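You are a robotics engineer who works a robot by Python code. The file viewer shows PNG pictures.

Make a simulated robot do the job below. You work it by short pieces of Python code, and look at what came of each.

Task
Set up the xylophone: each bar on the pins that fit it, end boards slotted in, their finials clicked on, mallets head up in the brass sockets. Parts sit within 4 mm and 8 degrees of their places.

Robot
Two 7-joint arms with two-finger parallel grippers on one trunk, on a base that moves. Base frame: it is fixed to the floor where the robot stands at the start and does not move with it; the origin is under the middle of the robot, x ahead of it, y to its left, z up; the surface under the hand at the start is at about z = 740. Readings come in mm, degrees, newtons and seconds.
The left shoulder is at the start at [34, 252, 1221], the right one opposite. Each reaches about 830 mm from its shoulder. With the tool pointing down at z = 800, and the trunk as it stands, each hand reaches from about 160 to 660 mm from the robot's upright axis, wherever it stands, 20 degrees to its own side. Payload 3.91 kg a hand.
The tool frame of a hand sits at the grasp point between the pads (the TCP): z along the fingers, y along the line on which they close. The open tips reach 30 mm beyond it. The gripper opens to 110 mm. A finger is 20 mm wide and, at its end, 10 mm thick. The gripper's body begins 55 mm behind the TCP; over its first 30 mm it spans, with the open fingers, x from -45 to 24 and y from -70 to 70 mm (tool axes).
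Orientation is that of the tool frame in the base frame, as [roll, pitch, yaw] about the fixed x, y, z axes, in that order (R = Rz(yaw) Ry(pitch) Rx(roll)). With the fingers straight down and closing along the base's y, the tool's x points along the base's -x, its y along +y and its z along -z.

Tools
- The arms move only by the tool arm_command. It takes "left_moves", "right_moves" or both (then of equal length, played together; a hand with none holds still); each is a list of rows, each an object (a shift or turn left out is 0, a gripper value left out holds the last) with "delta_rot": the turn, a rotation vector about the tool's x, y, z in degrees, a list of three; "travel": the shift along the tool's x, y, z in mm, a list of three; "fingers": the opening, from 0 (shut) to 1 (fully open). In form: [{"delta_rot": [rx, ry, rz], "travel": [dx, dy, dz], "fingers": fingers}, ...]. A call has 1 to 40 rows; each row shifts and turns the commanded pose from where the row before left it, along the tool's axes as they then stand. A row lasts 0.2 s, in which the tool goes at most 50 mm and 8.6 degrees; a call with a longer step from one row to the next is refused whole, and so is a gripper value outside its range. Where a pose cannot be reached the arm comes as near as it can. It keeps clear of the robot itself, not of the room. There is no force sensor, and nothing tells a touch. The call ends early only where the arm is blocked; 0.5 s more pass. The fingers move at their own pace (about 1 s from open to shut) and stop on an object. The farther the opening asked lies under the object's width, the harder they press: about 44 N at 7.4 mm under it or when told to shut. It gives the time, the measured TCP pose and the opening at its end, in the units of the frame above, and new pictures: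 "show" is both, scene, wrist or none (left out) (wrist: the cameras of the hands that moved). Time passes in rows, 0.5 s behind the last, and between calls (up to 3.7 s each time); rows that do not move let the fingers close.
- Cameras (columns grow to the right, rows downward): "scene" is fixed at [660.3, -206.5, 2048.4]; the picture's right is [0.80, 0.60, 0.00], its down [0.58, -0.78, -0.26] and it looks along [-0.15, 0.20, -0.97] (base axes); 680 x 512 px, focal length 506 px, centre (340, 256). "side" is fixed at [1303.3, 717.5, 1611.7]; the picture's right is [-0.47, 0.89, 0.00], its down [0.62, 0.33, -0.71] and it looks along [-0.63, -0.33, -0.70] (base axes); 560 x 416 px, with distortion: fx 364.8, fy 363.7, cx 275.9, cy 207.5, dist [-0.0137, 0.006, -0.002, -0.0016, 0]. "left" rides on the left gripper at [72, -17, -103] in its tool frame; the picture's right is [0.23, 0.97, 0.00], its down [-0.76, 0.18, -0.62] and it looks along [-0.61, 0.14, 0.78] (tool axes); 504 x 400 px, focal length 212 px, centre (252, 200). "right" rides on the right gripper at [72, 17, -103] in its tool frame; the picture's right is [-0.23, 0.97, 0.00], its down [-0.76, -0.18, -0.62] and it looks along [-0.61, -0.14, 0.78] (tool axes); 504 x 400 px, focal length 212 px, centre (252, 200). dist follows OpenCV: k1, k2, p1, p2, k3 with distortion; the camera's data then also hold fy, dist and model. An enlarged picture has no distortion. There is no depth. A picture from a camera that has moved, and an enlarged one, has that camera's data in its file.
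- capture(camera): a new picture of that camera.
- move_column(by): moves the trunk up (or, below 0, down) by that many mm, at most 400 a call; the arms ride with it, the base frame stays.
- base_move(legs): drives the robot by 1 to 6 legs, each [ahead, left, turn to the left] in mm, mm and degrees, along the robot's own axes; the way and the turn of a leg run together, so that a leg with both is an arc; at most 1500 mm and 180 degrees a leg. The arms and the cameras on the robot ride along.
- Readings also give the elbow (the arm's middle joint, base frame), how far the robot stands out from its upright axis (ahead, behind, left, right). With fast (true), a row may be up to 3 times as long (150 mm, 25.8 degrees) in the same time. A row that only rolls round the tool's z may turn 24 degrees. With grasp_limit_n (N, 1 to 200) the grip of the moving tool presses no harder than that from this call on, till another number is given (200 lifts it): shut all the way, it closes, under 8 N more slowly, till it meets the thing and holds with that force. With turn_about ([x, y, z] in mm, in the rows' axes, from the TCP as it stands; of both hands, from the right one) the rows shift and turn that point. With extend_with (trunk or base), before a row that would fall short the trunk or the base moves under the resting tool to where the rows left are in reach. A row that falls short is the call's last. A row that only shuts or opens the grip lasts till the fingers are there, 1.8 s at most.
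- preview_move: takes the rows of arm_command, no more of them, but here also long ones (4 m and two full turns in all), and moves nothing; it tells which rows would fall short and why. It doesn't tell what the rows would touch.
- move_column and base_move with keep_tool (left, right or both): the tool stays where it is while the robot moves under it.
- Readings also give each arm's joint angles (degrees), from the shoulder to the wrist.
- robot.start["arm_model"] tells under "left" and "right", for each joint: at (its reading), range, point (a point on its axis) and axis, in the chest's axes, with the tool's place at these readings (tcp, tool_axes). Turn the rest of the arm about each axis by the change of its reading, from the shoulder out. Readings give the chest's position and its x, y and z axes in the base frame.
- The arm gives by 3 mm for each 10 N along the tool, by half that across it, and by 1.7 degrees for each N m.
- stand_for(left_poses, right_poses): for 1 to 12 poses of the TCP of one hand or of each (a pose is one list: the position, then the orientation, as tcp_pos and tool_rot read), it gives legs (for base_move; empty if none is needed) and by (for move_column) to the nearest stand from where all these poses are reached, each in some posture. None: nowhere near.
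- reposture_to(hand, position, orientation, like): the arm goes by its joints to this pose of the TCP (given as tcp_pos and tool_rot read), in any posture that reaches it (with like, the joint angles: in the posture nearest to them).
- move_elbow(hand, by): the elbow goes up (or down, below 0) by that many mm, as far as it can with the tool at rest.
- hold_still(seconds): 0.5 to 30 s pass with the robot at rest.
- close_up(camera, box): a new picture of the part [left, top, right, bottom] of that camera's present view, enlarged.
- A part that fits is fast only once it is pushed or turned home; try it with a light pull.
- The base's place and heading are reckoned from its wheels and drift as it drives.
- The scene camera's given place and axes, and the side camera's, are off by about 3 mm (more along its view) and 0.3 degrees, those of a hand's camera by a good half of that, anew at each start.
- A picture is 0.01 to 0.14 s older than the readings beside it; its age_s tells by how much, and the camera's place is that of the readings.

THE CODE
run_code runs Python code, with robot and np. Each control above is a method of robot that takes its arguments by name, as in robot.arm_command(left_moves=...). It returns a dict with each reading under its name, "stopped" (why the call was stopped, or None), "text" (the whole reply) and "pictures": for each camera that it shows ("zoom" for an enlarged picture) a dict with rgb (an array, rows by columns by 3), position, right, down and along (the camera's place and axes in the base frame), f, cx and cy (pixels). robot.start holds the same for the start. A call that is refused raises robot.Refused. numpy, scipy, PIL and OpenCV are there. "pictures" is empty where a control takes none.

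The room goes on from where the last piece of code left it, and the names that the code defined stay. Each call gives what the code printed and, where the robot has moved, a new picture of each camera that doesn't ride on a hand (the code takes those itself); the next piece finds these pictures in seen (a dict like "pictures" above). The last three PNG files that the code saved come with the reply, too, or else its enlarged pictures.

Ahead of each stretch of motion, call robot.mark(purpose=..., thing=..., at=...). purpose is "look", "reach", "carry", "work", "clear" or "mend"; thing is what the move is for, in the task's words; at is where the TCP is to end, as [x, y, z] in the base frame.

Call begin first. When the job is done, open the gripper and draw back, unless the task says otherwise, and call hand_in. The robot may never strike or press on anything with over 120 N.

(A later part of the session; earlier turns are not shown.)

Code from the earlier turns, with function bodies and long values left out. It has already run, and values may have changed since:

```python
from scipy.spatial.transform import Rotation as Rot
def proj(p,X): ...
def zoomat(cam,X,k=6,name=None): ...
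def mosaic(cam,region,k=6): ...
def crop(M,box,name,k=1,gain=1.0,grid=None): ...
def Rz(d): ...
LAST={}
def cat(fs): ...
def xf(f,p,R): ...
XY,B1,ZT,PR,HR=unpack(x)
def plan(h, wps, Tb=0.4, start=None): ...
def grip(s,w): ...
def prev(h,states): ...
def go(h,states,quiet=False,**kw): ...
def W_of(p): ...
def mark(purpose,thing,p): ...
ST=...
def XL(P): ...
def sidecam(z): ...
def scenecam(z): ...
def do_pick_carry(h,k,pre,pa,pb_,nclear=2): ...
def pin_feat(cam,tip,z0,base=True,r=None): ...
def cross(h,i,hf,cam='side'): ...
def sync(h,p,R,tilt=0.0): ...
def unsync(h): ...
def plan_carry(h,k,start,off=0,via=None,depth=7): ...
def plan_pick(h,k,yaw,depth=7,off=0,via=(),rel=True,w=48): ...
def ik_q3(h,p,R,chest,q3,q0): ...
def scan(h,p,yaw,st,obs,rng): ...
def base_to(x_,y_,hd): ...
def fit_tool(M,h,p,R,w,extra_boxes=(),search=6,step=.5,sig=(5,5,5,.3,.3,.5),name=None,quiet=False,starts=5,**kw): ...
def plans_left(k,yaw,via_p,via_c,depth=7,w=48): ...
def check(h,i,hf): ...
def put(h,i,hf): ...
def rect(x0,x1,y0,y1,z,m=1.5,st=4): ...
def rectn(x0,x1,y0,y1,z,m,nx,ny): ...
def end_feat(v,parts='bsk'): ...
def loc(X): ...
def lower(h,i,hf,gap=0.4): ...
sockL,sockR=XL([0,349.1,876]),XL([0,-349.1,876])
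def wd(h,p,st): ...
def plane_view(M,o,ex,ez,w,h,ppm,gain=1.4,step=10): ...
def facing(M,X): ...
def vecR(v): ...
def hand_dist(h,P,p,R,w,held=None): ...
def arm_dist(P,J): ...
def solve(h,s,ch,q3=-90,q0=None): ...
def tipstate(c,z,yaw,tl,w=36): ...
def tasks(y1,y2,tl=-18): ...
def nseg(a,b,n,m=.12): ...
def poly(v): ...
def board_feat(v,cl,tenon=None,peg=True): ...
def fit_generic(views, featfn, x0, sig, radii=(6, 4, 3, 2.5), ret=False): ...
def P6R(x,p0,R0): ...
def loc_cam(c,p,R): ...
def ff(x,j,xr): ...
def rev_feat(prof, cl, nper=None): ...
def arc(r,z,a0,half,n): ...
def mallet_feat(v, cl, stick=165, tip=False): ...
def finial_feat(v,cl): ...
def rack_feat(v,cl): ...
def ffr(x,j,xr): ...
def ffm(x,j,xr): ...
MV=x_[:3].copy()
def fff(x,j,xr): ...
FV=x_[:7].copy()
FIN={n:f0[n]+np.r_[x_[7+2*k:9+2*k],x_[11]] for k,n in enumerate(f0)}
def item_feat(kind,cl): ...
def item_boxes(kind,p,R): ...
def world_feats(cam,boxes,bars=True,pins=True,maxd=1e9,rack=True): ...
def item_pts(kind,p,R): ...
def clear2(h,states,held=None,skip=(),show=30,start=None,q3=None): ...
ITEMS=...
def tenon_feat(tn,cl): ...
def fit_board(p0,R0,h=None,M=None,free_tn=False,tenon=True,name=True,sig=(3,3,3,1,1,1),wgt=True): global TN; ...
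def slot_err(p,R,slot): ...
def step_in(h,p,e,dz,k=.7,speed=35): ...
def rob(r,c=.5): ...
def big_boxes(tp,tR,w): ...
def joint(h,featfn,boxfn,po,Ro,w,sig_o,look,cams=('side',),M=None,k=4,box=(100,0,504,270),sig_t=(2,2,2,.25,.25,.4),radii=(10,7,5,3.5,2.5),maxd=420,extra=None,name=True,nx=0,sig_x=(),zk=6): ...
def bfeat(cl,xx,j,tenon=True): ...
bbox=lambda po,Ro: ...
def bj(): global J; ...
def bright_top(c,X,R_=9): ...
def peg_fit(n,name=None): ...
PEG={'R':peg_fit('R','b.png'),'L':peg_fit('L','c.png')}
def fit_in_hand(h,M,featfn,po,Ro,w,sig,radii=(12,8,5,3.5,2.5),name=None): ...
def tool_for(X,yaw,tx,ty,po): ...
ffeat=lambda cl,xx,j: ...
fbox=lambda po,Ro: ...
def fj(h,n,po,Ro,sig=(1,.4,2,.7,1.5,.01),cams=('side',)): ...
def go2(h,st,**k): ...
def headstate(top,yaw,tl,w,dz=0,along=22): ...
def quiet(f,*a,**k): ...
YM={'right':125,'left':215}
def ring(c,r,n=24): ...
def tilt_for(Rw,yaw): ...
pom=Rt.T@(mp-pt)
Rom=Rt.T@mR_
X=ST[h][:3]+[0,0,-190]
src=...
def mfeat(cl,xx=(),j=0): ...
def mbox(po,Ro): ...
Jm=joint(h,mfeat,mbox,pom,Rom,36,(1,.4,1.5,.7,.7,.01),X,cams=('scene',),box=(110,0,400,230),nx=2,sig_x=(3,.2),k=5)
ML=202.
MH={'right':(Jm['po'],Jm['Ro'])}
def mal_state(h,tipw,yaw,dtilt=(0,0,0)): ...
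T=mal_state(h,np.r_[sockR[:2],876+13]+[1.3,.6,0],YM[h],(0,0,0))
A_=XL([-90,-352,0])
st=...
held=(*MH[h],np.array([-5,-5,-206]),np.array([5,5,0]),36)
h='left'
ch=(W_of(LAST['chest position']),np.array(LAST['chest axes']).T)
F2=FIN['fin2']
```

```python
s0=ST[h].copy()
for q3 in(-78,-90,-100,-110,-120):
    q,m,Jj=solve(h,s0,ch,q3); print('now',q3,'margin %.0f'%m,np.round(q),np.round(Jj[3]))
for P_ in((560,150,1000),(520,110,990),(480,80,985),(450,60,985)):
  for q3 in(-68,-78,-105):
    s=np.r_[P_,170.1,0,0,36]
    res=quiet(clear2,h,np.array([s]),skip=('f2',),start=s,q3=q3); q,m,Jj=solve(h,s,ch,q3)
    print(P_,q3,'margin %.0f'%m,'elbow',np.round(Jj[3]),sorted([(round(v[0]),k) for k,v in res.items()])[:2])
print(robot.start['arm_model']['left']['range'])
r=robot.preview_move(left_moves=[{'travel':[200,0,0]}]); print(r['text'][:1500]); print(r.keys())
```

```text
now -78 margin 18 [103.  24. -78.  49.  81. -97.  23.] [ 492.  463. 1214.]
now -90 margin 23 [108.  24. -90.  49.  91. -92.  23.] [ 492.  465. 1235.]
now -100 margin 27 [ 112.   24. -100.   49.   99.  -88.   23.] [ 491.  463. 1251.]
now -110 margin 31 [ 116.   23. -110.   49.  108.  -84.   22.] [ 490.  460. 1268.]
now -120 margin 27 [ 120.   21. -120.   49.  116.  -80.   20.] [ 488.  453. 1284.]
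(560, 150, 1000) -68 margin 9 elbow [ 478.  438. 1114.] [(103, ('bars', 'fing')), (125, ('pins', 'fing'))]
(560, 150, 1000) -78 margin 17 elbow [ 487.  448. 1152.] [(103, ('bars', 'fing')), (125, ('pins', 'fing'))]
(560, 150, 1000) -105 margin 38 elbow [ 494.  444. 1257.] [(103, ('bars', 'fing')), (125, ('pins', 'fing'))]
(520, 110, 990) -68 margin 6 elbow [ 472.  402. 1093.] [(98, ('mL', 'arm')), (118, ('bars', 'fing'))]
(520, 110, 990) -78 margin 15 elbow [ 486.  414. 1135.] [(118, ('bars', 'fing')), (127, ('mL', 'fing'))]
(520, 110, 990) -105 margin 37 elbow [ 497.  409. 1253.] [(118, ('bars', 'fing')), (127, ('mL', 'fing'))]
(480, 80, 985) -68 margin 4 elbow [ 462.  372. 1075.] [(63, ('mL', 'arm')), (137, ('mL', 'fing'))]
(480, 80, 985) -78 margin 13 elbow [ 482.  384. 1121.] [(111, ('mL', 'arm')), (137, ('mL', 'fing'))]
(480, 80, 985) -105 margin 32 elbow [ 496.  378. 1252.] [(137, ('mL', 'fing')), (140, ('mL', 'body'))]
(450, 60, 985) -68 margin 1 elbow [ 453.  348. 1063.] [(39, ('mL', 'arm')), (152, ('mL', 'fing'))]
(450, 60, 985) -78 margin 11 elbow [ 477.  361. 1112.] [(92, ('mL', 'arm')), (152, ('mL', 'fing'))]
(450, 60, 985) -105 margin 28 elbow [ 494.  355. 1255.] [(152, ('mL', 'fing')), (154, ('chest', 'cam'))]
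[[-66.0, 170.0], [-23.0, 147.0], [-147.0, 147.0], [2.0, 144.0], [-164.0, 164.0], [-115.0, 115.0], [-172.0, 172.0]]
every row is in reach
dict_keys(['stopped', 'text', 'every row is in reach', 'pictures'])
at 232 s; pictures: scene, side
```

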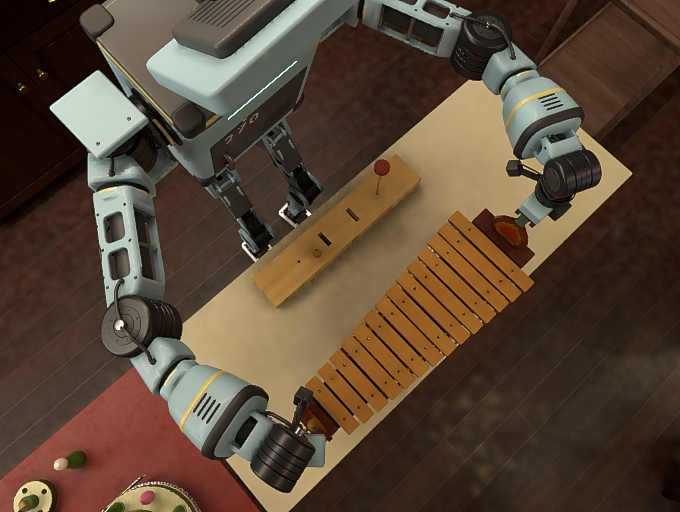

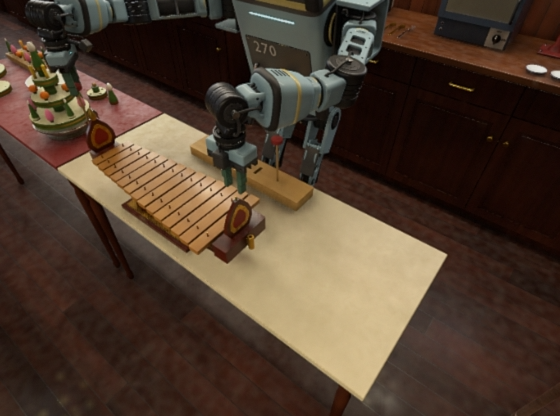

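```python
st=plan(h,[(660,235,1045,None,38,225),(445,57,975,None,None,225)],Tb=.5)
clear2(h,st,show=60); prev(h,st)
mark('reach','finial',np.r_[F2[:2],817]); go(h,st)
ch=(W_of(LAST['chest position']),np.array(LAST['chest axes']).T)
for q3 in(LAST['left_joint angles'][2],-100,-105,-110):
    q,m,Jj=solve(h,ST[h],ch,q3); print(q3,'margin %.0f'%m,np.round(q),np.round(Jj[3]))
PL=peg_fit('L','b.png')
```

```text
clear(12 rows, joint margin 12@12): bL/fing 23@1.5
preview 12 every row is in reach
t 235.1 stopped None left state [445.   57.  975.  170.1   0.    0.   38. ] read-cmd [-1.5  0.5  1.5] [ 0.11 -0.53  0.2 ] w 37.5 q [91.0, 6.1, -85.1, 103.3, 75.7, -96.7, 94.3] elbow [488.6, 364.4, 1135.0]
-85.1 margin 19 [ 91.   6. -85. 103.  76. -96.  93.] [ 486.  362. 1138.]
-100 margin 29 [ 106.    6. -100.  103.   88.  -80.   95.] [ 496.  357. 1218.]
-105 margin 27 [ 111.    4. -105.  103.   92.  -75.   95.] [ 494.  351. 1245.]
-110 margin 26 [ 116.    3. -110.  103.   96.  -69.   95.] [ 490.  343. 1273.]
peg L [ 766.25  323.51 1000.38] model shift [0.01 0.11 0.17 2.73] [n23 med0.13 in1.00] [n23 med0.14 in0.96]
at 235 s; pictures: scene, side, t.png, b.png
```

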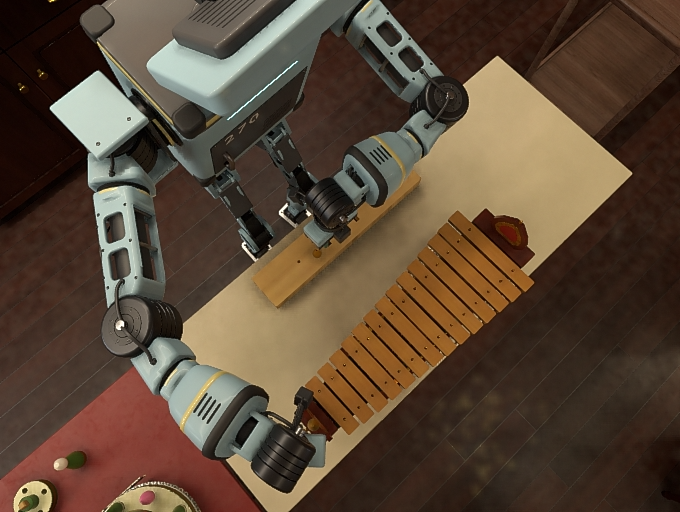

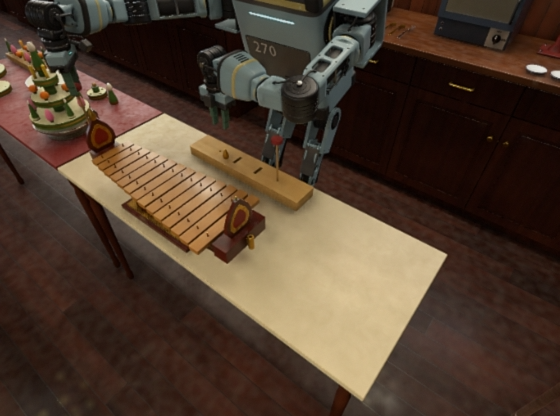

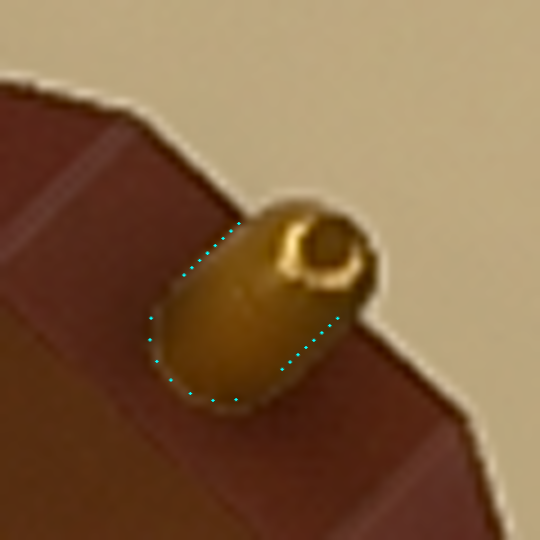

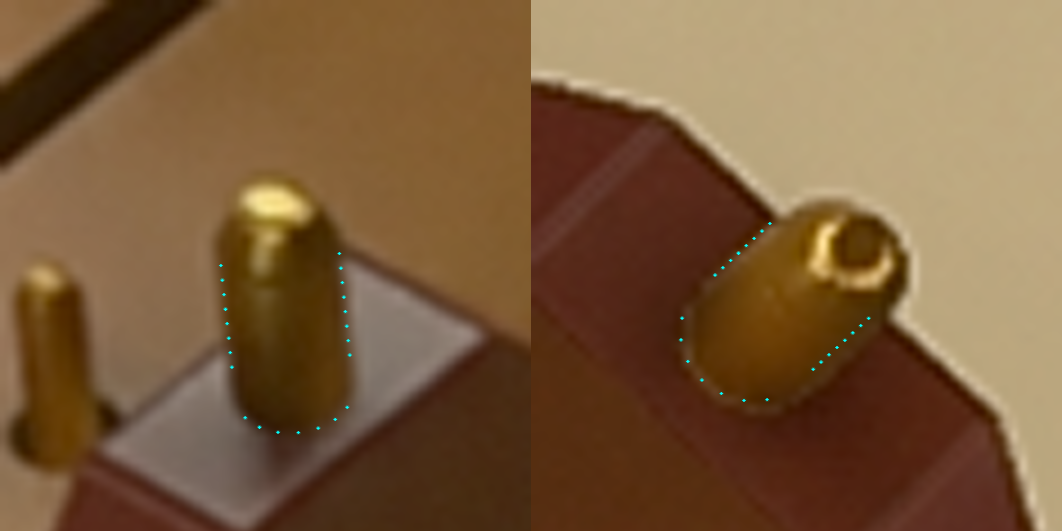

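```python
PEG['L']=np.array([766.2,323.45,1000.2])
r=robot.move_elbow(hand='left',by=100); print(r['stopped'],r['left_joint angles'],r['left_elbow'],r['left_tcp_pos'],LAST['left_tcp_pos'],r['right_tcp_pos'],LAST['right_tcp_pos'])
print(type(LAST)); LAST.update({k:v for k,v in r.items() if k!='pictures'})
st=plan(h,[(F2[0]+2,F2[1],880,None,None,200),(F2[0]+1.5,F2[1],858,None,None,110)],Tb=.35)
res=clear2(h,st,show=70); prev(h,st)
assert res[('mL','arm')][0]>45
go(h,st)
M=mosaic(h,[60,0,444,300],k=4)
pt,Rt,info=fit_tool(M,h,ST[h][:3],vecR(ST[h]),38,search=4,starts=3,name='a.png')
print('finial in tool',Rt.T@(F2-pt))
```

```text
None [110.0, 4.8, -103.4, 103.4, 90.4, -76.5, 96.6] [497.9, 355.2, 1240.0] [447.1, 59.6, 975.3] [446.8, 59.3, 975.2] [657.7, -320.3, 1099.9] [657.6, -320.3, 1100.2]
<class 'dict'>
clear(6 rows, joint margin 23@6): f2/fing 15@6; rack/fing 48@6
preview 6 every row is in reach
t 238.0 stopped None left state [412.6  36.2 858.  170.1   0.    0.   38. ] read-cmd [ 0.5  1.2 -0.3] [ 0.15 -0.33  0.3 ] w 37.5 q [98.3, -2.4, -113.4, 96.3, 78.7, -68.5, 101.1] elbow [485.5, 316.2, 1165.3]
tool fit d [ 2.22  0.7  -1.35  0.31  0.01  0.16] n 91 of 91 med 0.48 in1px 0.86 sd [0.14 0.12 0.14 0.1  0.1  0.05] scores [6.8, 6.7, 6.7, 6.7]
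finial in tool [ 3.47 -1.73 76.04]
at 238 s; pictures: scene, side, a.png
```

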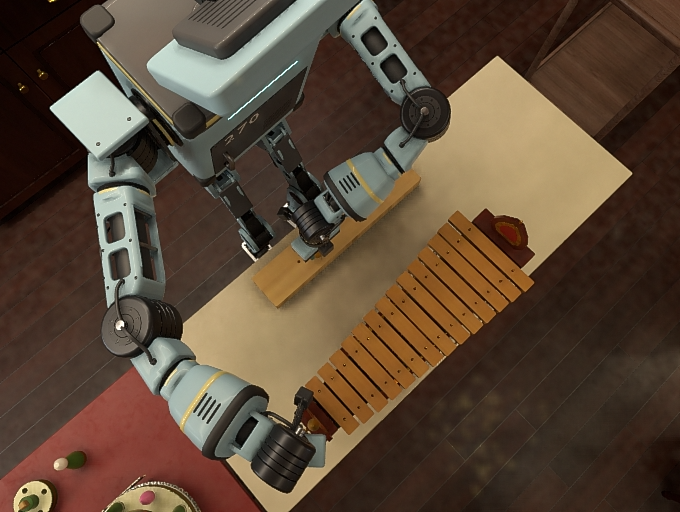

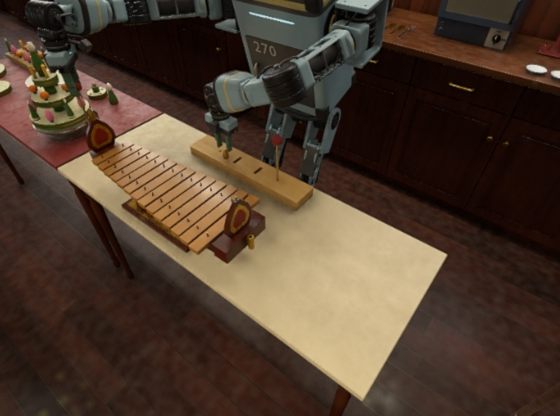

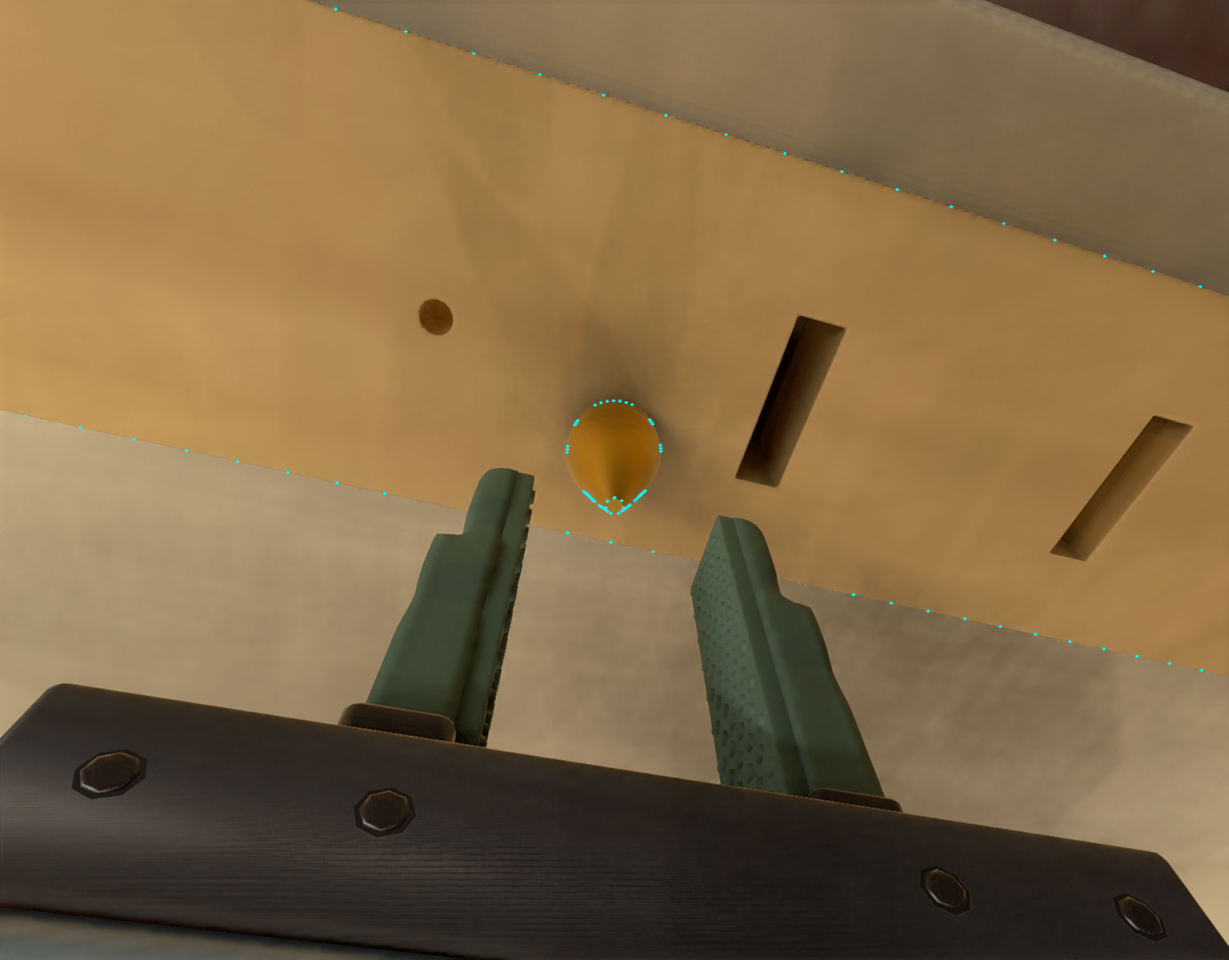

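```python
sync(h,pt,Rt)
st=plan(h,[(F2[0],F2[1],838,170.1,36,90),(F2[0],F2[1],815.3,170.1,32,60)],Tb=.25)
res=clear2(h,st,show=90)
mark('reach','finial',st[-1][:3]); go(h,st)
M=mosaic(h,[60,0,444,300],k=4)
pt,Rt,info=fit_tool(M,h,ST[h][:3],vecR(ST[h]),32,search=3,starts=3,name='a.png')
print('finial in tool',Rt.T@(F2-pt))
```

```text
clear(5 rows, joint margin 20@5): f2/fing 4@5; rack/fing 5@5; f2/body 50@5; mL/arm 74@5; f2/ring 87@5
t 239.6 stopped None left state [411.1  36.2 815.3 170.1   0.    0.   32. ] read-cmd [-3.2  1.6  1.2] [ 0.26 -0.25 -0.2 ] w 32.5 q [94.1, -4.1, -116.8, 92.0, 75.7, -65.4, 100.3] elbow [477.8, 307.2, 1141.4]
tool fit d [ 0.04  0.03 -1.23  0.33 -0.06 -0.21] n 86 of 86 med 0.29 in1px 0.90 sd [0.06 0.04 0.08 0.07 0.09 0.04] scores [7.5, 7.4, 7.2, 7.1]
finial in tool [ 0.03 -0.23 33.47]
at 240 s; pictures: scene, side, a.png
```

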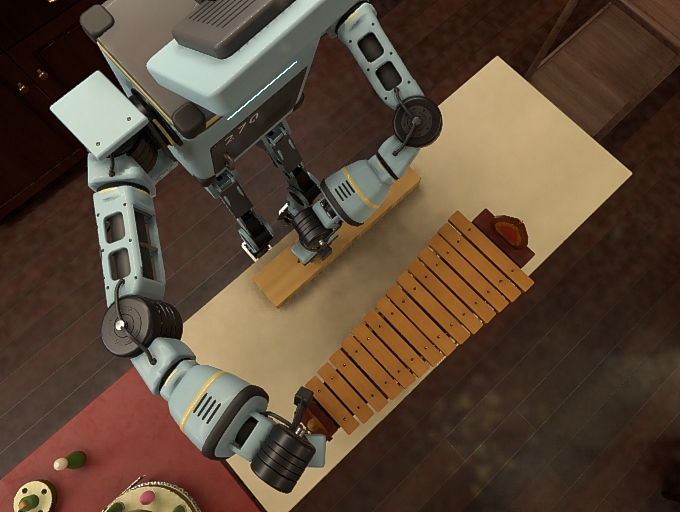

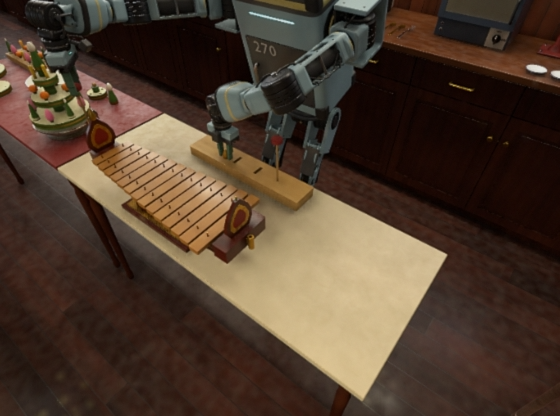

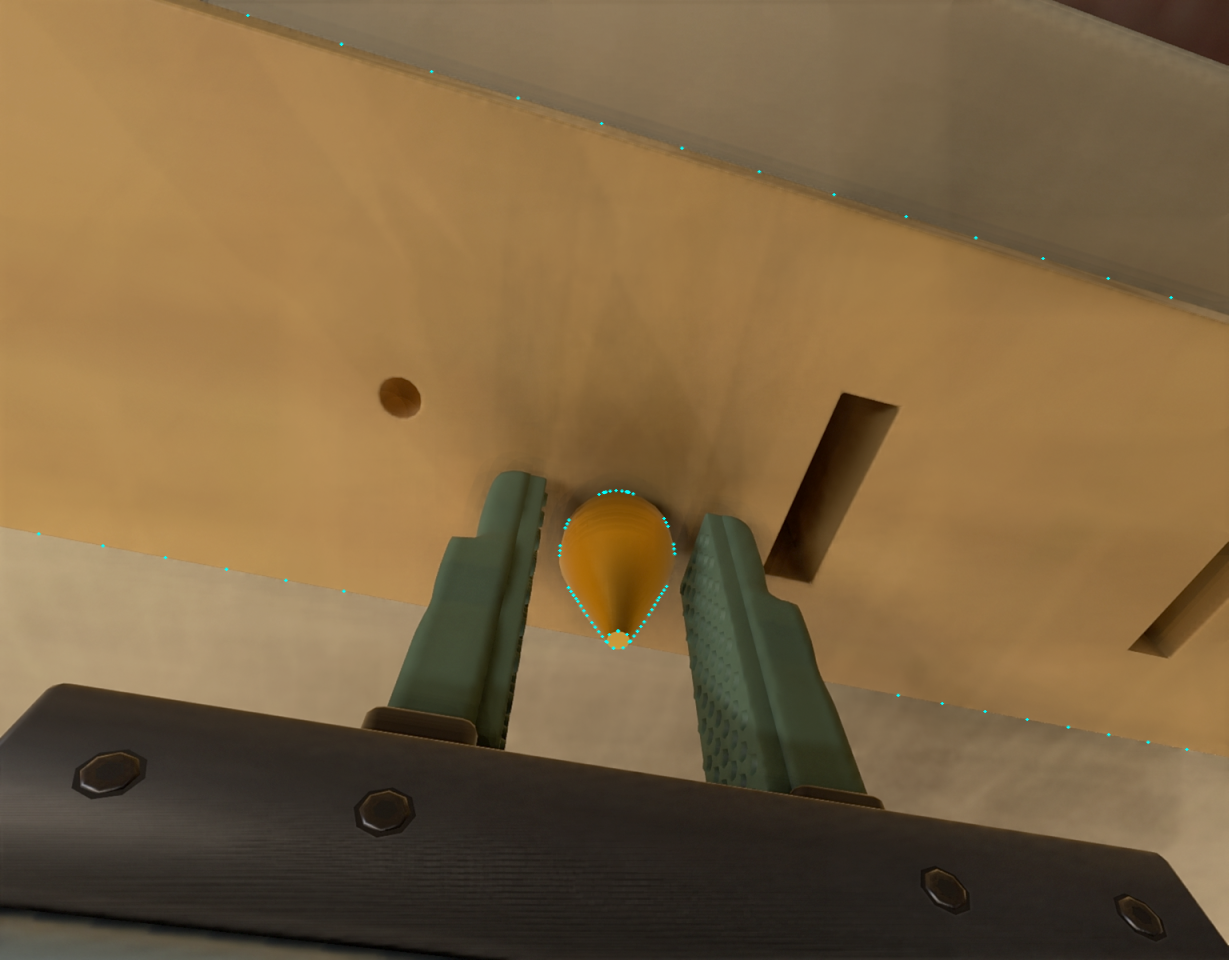

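```python
s=ST[h].copy(); poL=Rt.T@(F2-pt); poL[1]=0; RoL=Rt.T@np.eye(3)
cl_=grip(s,0); a=np.array(cl_)[-1]
T=tool_for(PEG['L']+[1.2,.2,6],170.1,0,0,poL); print(T)
st=plan(h,[(a[0]+2,a[1]+2,860,None,None,150),(500,112,1000,None,None,225),(715,280,1062,None,None,225),(T[0]-3,T[1]-2,1056,None,None,130),(T[0],T[1],T[2],None,None,50)],Tb=.4,start=a)
it=ITEMS.pop('f2')
res=clear2(h,st,held=(poL,RoL,np.array([-12,-12,0]),np.array([12,12,40]),22),start=a,show=90); prev(h,np.vstack([cl_,st]))
print(st.round(0)[:,:3].tolist())
go(h,cl_,grasp_limit_n=40); print(LAST['left_gripper opening'] if 'left_gripper opening' in LAST else [k for k in LAST if 'left' in k])
```

```text
[ 767.43  323.64 1039.67  170.1     0.      0.      0.  ]
clear(18 rows, joint margin 19@0): rack/held 1@0; rack/fing 5@0; bL/held 6@18; bL/fing 12@18; mL/arm 82@0
preview 19 every row is in reach
[[411.0, 37.0, 823.0], [414.0, 39.0, 845.0], [425.0, 48.0, 878.0], [445.0, 66.0, 912.0], [467.0, 84.0, 947.0], [489.0, 103.0, 980.0], [517.0, 125.0, 1003.0], [550.0, 151.0, 1014.0], [584.0, 178.0, 1024.0], [619.0, 205.0, 1034.0], [653.0, 232.0, 1044.0], [687.0, 258.0, 1054.0], [717.0, 282.0, 1060.0], [739.0, 300.0, 1059.0], [756.0, 315.0, 1056.0], [765.0, 322.0, 1049.0], [767.0, 323.0, 1042.0], [767.0, 324.0, 1040.0]]
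t 240.2 stopped None left state [411.1  36.2 815.3 170.1   0.    0.    0. ] read-cmd [-2.2  0.9  1.8] [ 0.26 -0.25 -0.2 ] w 21.6 q [94.2, -4.1, -116.7, 92.1, 75.8, -65.5, 100.3] elbow [479.8, 308.3, 1141.5]
['left_tcp_pos', 'left_tool_rot', 'left_grip_width', 'left_joint angles', 'left_elbow', 'trunk travel left (down, up)', "left joints allow a turn about the tool's z of"]
at 240 s; pictures: scene, side
```

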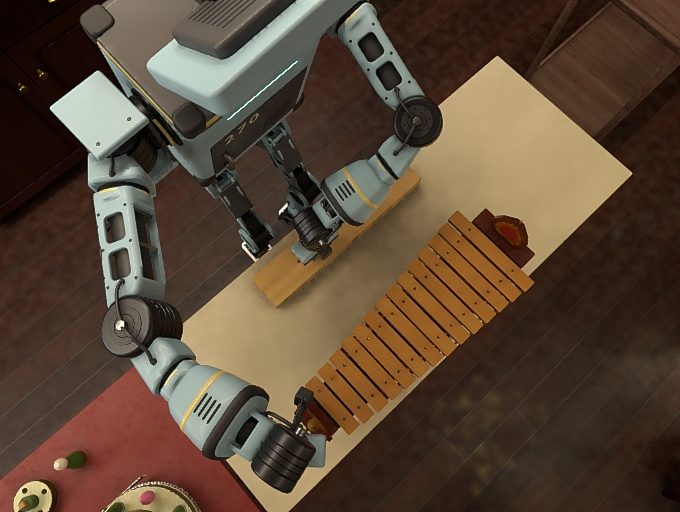

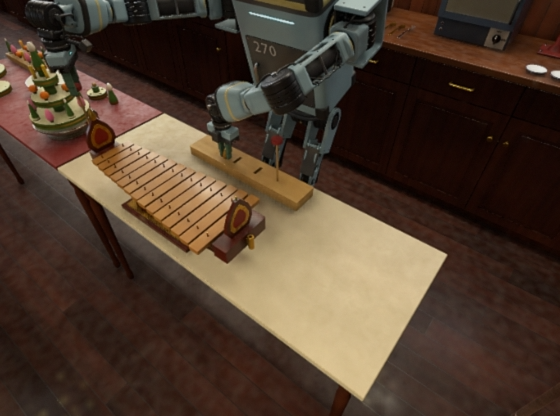

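```python
M=mosaic(h,[150,60,350,260],k=6)
poL,RoL=fit_in_hand(h,M,lambda cl:finial_feat(FV,cl),poL,RoL,22,(1,.4,1,1,1,.01),name='c.png'); print(poL,RoL[:,2]*57.3)
assert abs(poL[2]-33.5)<2.5
mark('carry','finial',T[:3]-[0,0,18]); go(h,st)
J=fj('left','L',poL,RoL)
```

```text
in hand [ 0.17 -0.33 -0.33 -0.19 -0.22 -0.  ] sd [0.09 0.05 0.19 0.08 0.11 0.01] [n47 med0.41 in0.77]
[ 0.2  -0.33 33.13] [  0.22   0.14 -57.3 ]
t 244.2 stopped None left state [ 767.4  323.6 1039.7  170.1    0.     0.     0. ] read-cmd [-3.1 -0.8  0.3] [ 0.26 -0.25 -0.2 ] w 21.6 q [111.7, 24.8, -101.8, 51.3, 99.6, -85.8, 23.8] elbow [489.8, 469.6, 1246.4]
tool [ 1.41 -1.02  0.89 -0.01  0.24 -0.28] in hand [-0.22  0.07  0.55 -0.03  0.23  0.  ] [n209 med0.35 in0.80] [n38 med0.70 in0.79] [n24 med0.23 in0.96]
finial base minus peg top [ 2.62 -0.66  6.67] lean [0.24 0.16]
at 244 s; pictures: scene, side, c.png, a.png, b.png
```

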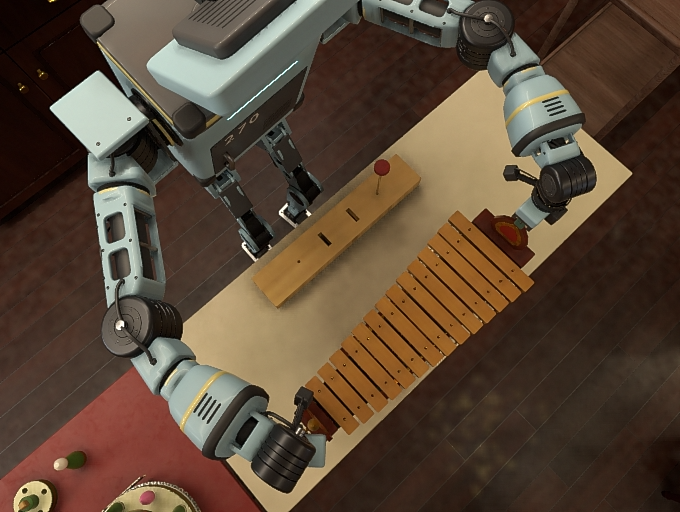

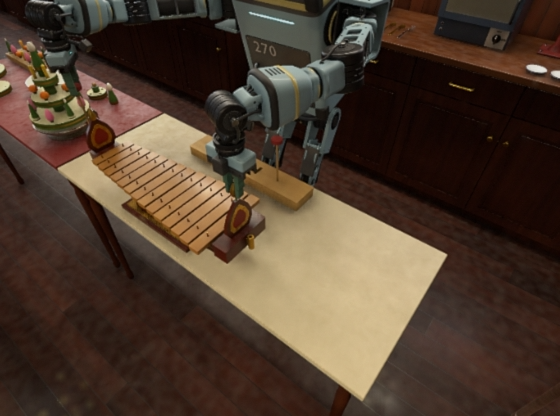

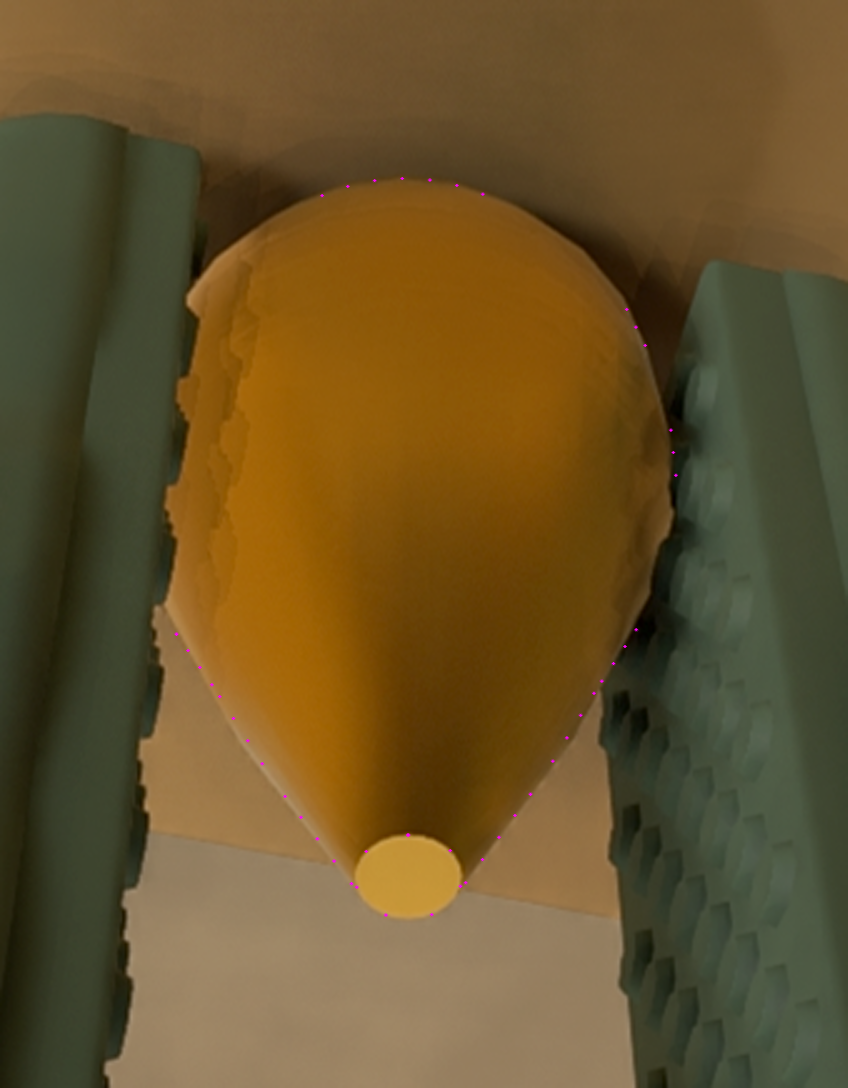

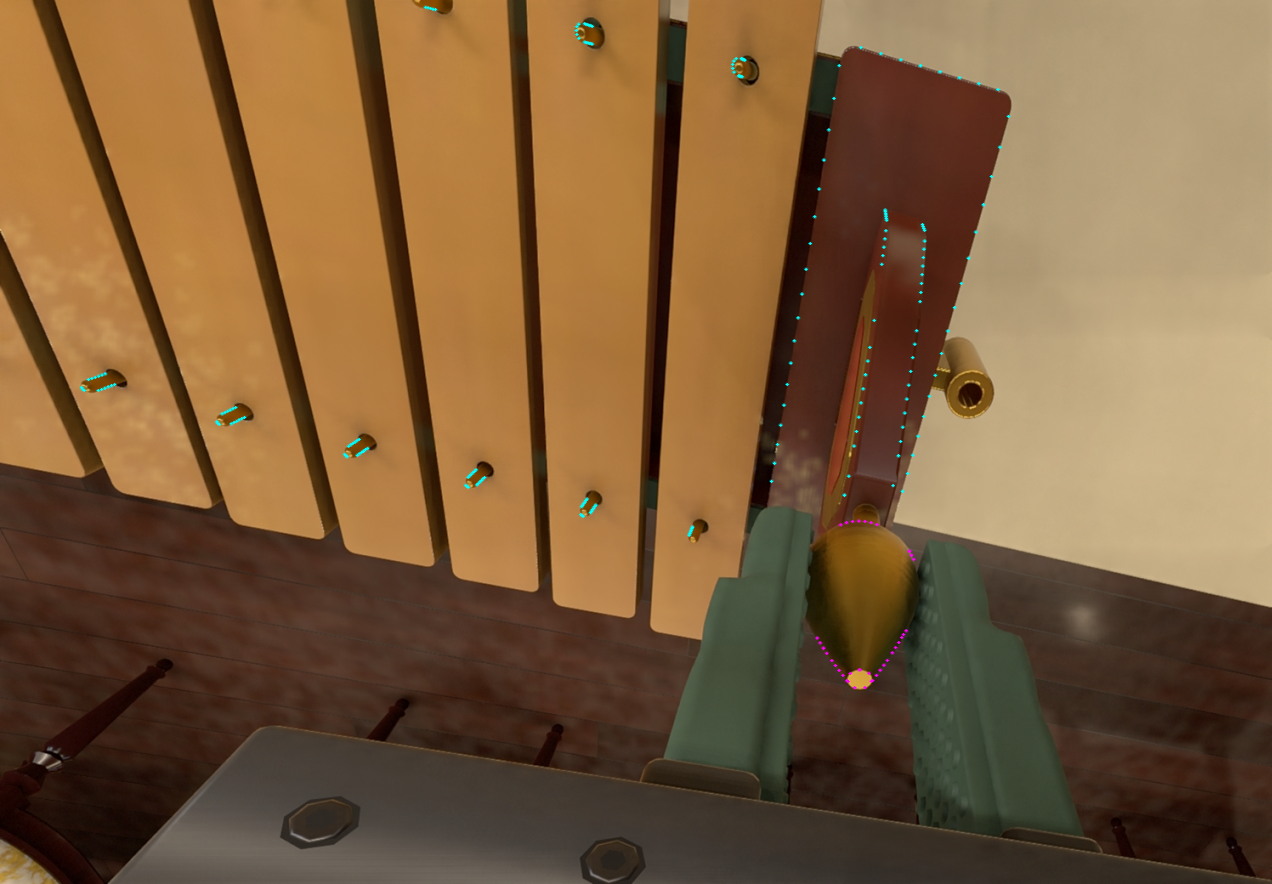

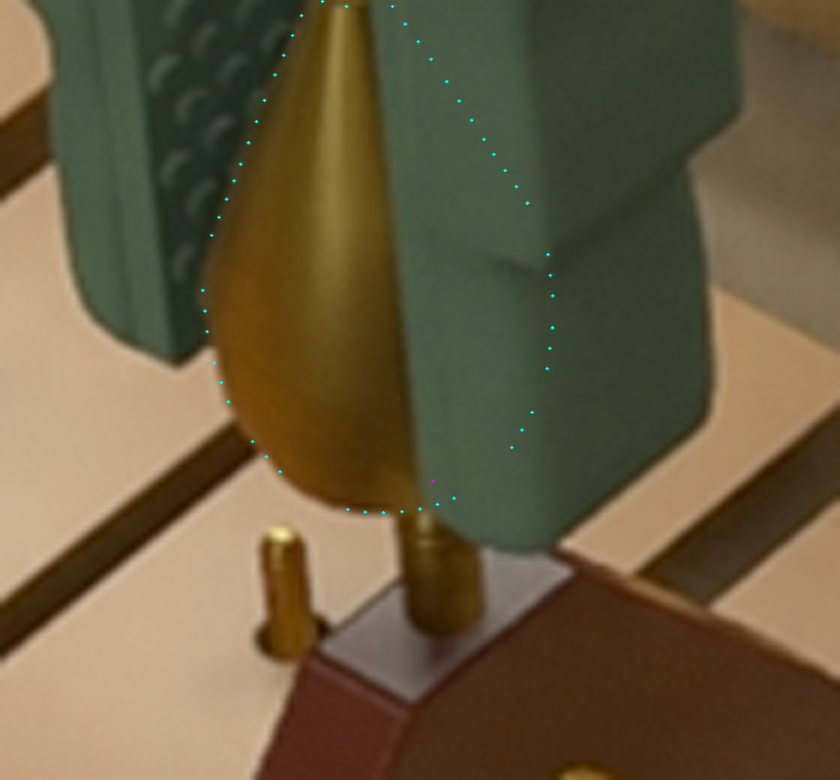

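```python
s=ST[h].copy(); c=-.85*(Rz(XY[2])@np.r_[J['e'][:2],0])
st=plan(h,[(s[0]+c[0],s[1]+c[1],s[2]-3,None,None,20),(None,None,s[2]-10.3,None,None,20)],Tb=.2); print(st.round(1))
mark('carry','finial',st[-1][:3]); go(h,st)
J=fj('left','L',J['po'],J['Ro'])
```

```text
[[ 766.4  324.1 1038.2  170.1    0.     0.     0. ]
 [ 765.3  324.6 1034.9  170.1    0.     0.     0. ]
 [ 765.3  324.6 1031.2  170.1    0.     0.     0. ]
 [ 765.3  324.6 1029.4  170.1    0.     0.     0. ]]
t 245.3 stopped None left state [ 765.3  324.6 1029.4  170.1    0.     0.     0. ] read-cmd [-3.  -0.6  2.4] [ 0.26 -0.25 -0.2 ] w 21.6 q [110.9, 25.5, -101.8, 52.6, 99.1, -84.9, 24.4] elbow [488.7, 477.0, 1242.2]
tool [-0.53 -0.99  4.09  0.16 -0.4  -0.23] in hand [-0.79  0.28  2.16  0.25  1.2  -0.  ] [n196 med0.41 in0.83] [n41 med0.35 in0.71] [n26 med0.45 in0.92]
finial base minus peg top [-0.36  0.05 -2.58] lean [0.84 0.14]
at 245 s; pictures: scene, side, a.png, b.png
```

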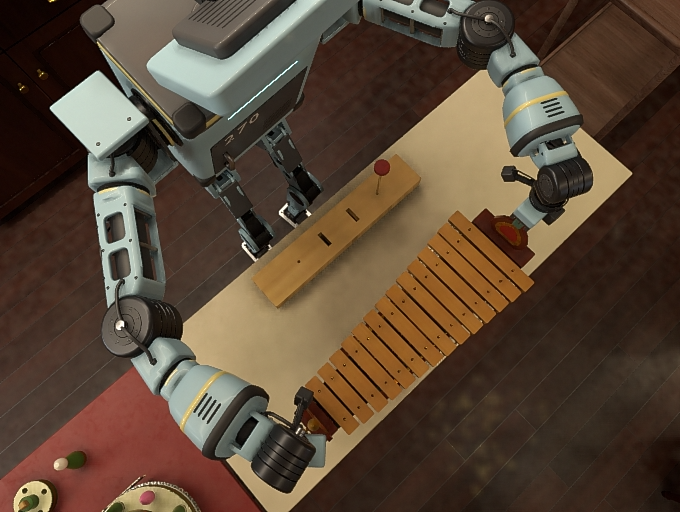

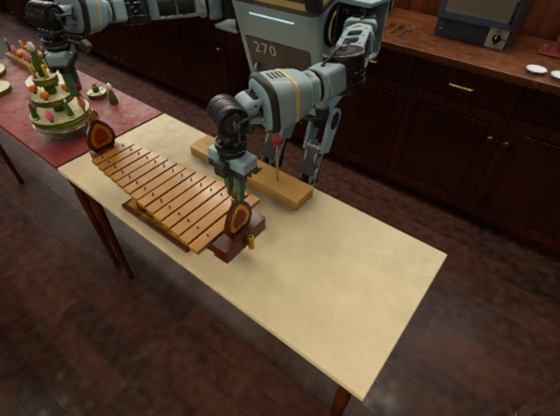

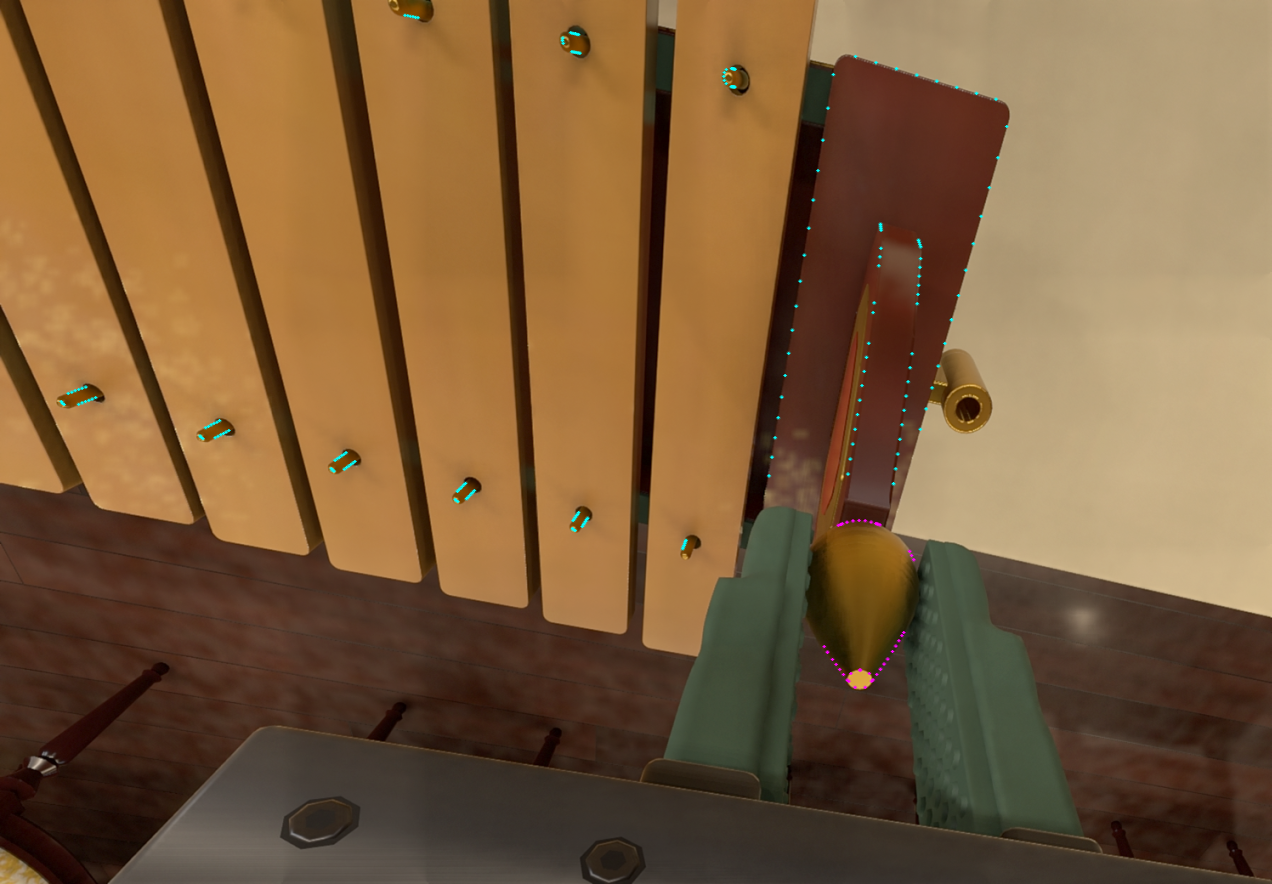

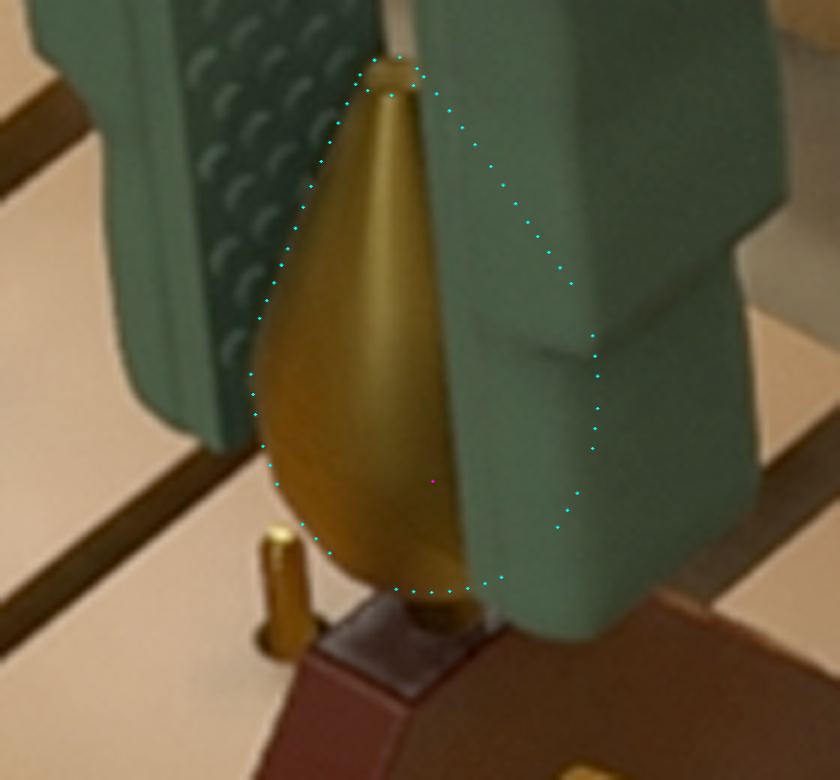

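```python
for sg in((.1,.1,.1,.1,.1,.01),(.5,.2,.4,.5,.5,.01)):
    J2=fj('left','L',poL+[-.1,0,.3],RoL,sig=sg)
zz=sidecam(zoomat('side',PEG['L'],6))
Xf=PEG['L']+[0,0,-2.5]
def ff(x,j,xr): return zz,xf(finial_feat(FV,loc_cam(zz,Xf,np.eye(3))),Xf+x[:3],np.eye(3))
x,sd,info,_=fit_generic([(zz,big_boxes(ST[h][:3],vecR(ST[h]),22))],ff,[0,0,0],[.5,.5,4],radii=(5,4,3)); print(x,sd,info)
```

```text
tool [ 0.48 -1.06  2.89  0.24  0.09 -0.19] in hand [0.01 0.   0.03 0.01 0.04 0.  ] [n199 med0.28 in0.87] [n38 med0.60 in0.74] [n22 med0.98 in0.50]
finial base minus peg top [-0.58 -0.2  -1.4 ] lean [-0.05 -0.08]
tool [ 0.1  -0.97  2.51  0.19 -0.16 -0.26] in hand [-0.22  0.05  0.71  0.16  0.55  0.  ] [n200 med0.29 in0.88] [n44 med0.39 in0.75] [n24 med0.56 in0.88]
finial base minus peg top [-0.59 -0.13 -2.47] lean [0.2  0.08]
[-0.05  0.17 -0.29] [0.35 0.27 0.42] [n27 med0.27 in1.00]
at 245 s; pictures: a.png, b.png
```

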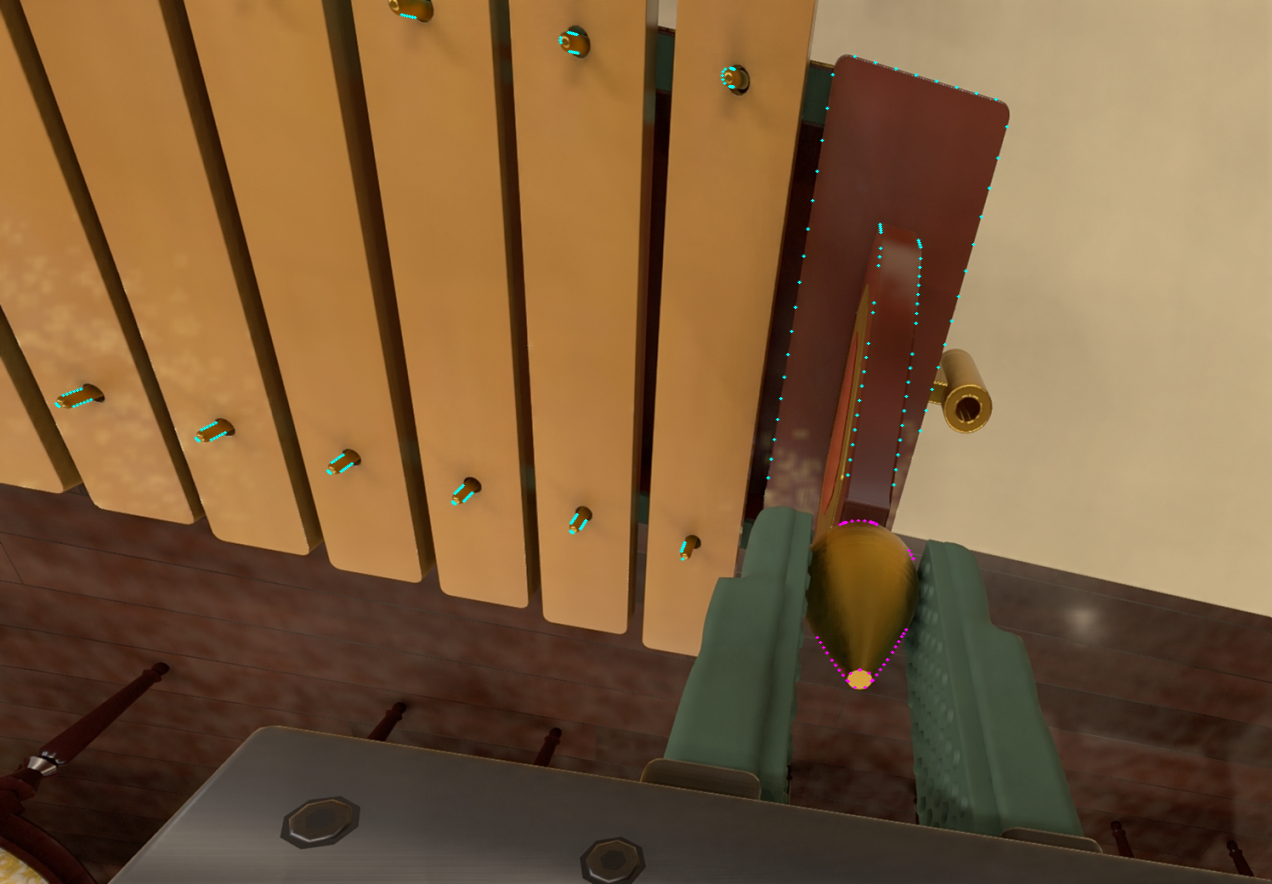

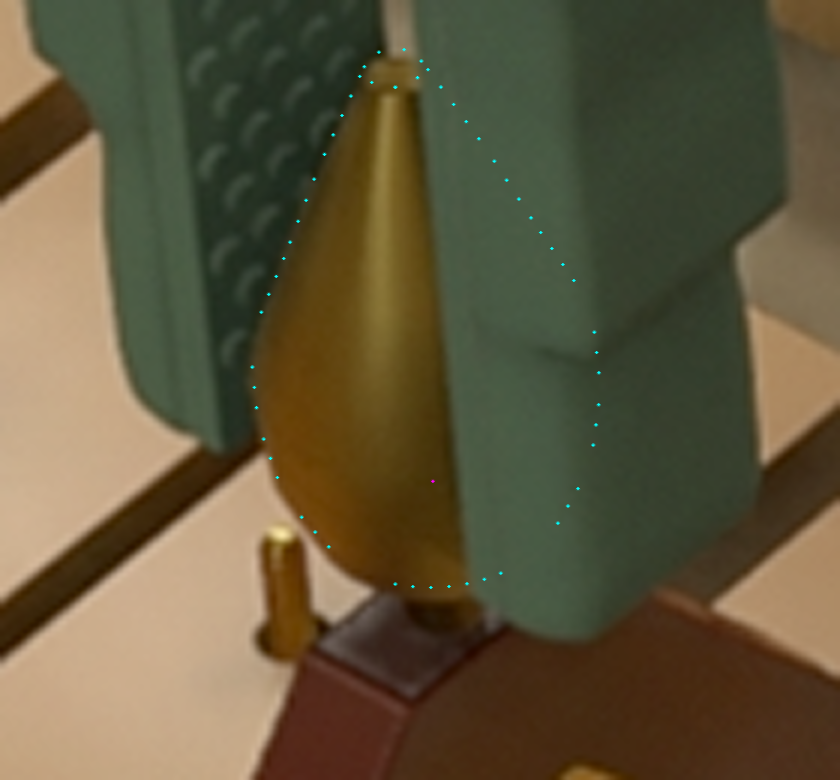

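```python
s=ST[h].copy(); c=Rz(XY[2])@np.r_[.3,0,0]
st=plan(h,[(s[0]+c[0],s[1]+c[1],s[2]-16.5,None,None,22)],Tb=.2)
mark('work','finial',st[-1][:3]+[0,0,6]); go2(h,st); zpress=ST[h][2]
J=joint(h,ffeat,fbox,J2['po'],J2['Ro'],22,(.5,.2,.6,.5,.5,.01),PEG['L'],cams=('side',),box=(0,0,374,260),sig_t=(3,3,7,.4,.4,.4),name=False)
print((Rz(-XY[2])@(J['P']-PEG['L'])).round(2))
z=sidecam(zoomat('side',PEG['L'],6)); u,v=proj(z,PEG['L']); crop(z,[u-70,v-70,u+70,v+60],'b.png',6,1.3)
Xf=PEG['L']+[0,0,-12]; zz=z
x,sd,info,_=fit_generic([(zz,big_boxes(J['p'],J['R'],22))],ff,[0,0,0],[.5,.5,4],radii=(7,5,4,3)); print(x,sd,info)
z_before=sidecam(zoomat('side',ITEMS['bL'][1]+[0,0,60],6))
```

```text
t 246.6 stopped None left state [ 765.6  324.5 1012.9  170.1    0.     0.     0. ] read-cmd [-2.7 -0.1 10.4] [ 0.19 -0.64 -0.1 ] w 21.6 q [109.8, 25.3, -101.5, 52.1, 98.4, -84.0, 24.1] elbow [492.5, 471.0, 1237.1]
t: 246.6
left_tcp_pos: [764.3, 328.5, 1022.0]
left_tool_rot: [179.7, 0.6, 170.4]
left_grip_width: 21.6
left_joint angles: [109.8, 25.3, -101.5, 52.1, 98.4, -84.0, 24.1]
left_elbow: [492.5, 471.0, 1237.1]
right_tcp_pos: [656.1, -320.1, 1098.3]
right_tool_rot: [179.7, 0.1, 125.5]
right_grip_width: 35.4
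right_joint angles: [106.1, 37.3, -74.5, 50.5, -100.0, 101.7, -121.0]
right_elbow: [356.1, -312.3, 1228.3]
left joints allow a turn about the tool's z of: [190.0, -150.0]
trunk travel left (down, up): [-475.0, 39.0]
robot x, y, heading: [103.2, 156.8, -7.7]
stands out: [683.0, 280.0, 439.0, 501.0]
chest position: [112.2, 153.2, 1227.8]
chest axes: [[0.9526, -0.1303, -0.2749], [0.1356, 0.9908, 0.0005], [0.2723, -0.0377, 0.9615]]
go: RuntimeError('motion fell short')
tool [ 1.36 -1.03 10.38  0.08  0.05 -0.21] in hand [ 0.08  0.03  0.07 -0.06  0.42  0.  ] [n192 med0.32 in0.84] [n44 med0.72 in0.70] [n25 med0.30 in0.84]
[  0.78  -0.03 -11.17]
[ 0.54 -0.92 -0.69] [0.77 0.6  0.92] [n25 med0.27 in0.96]
at 247 s; pictures: scene, side, b.png
```

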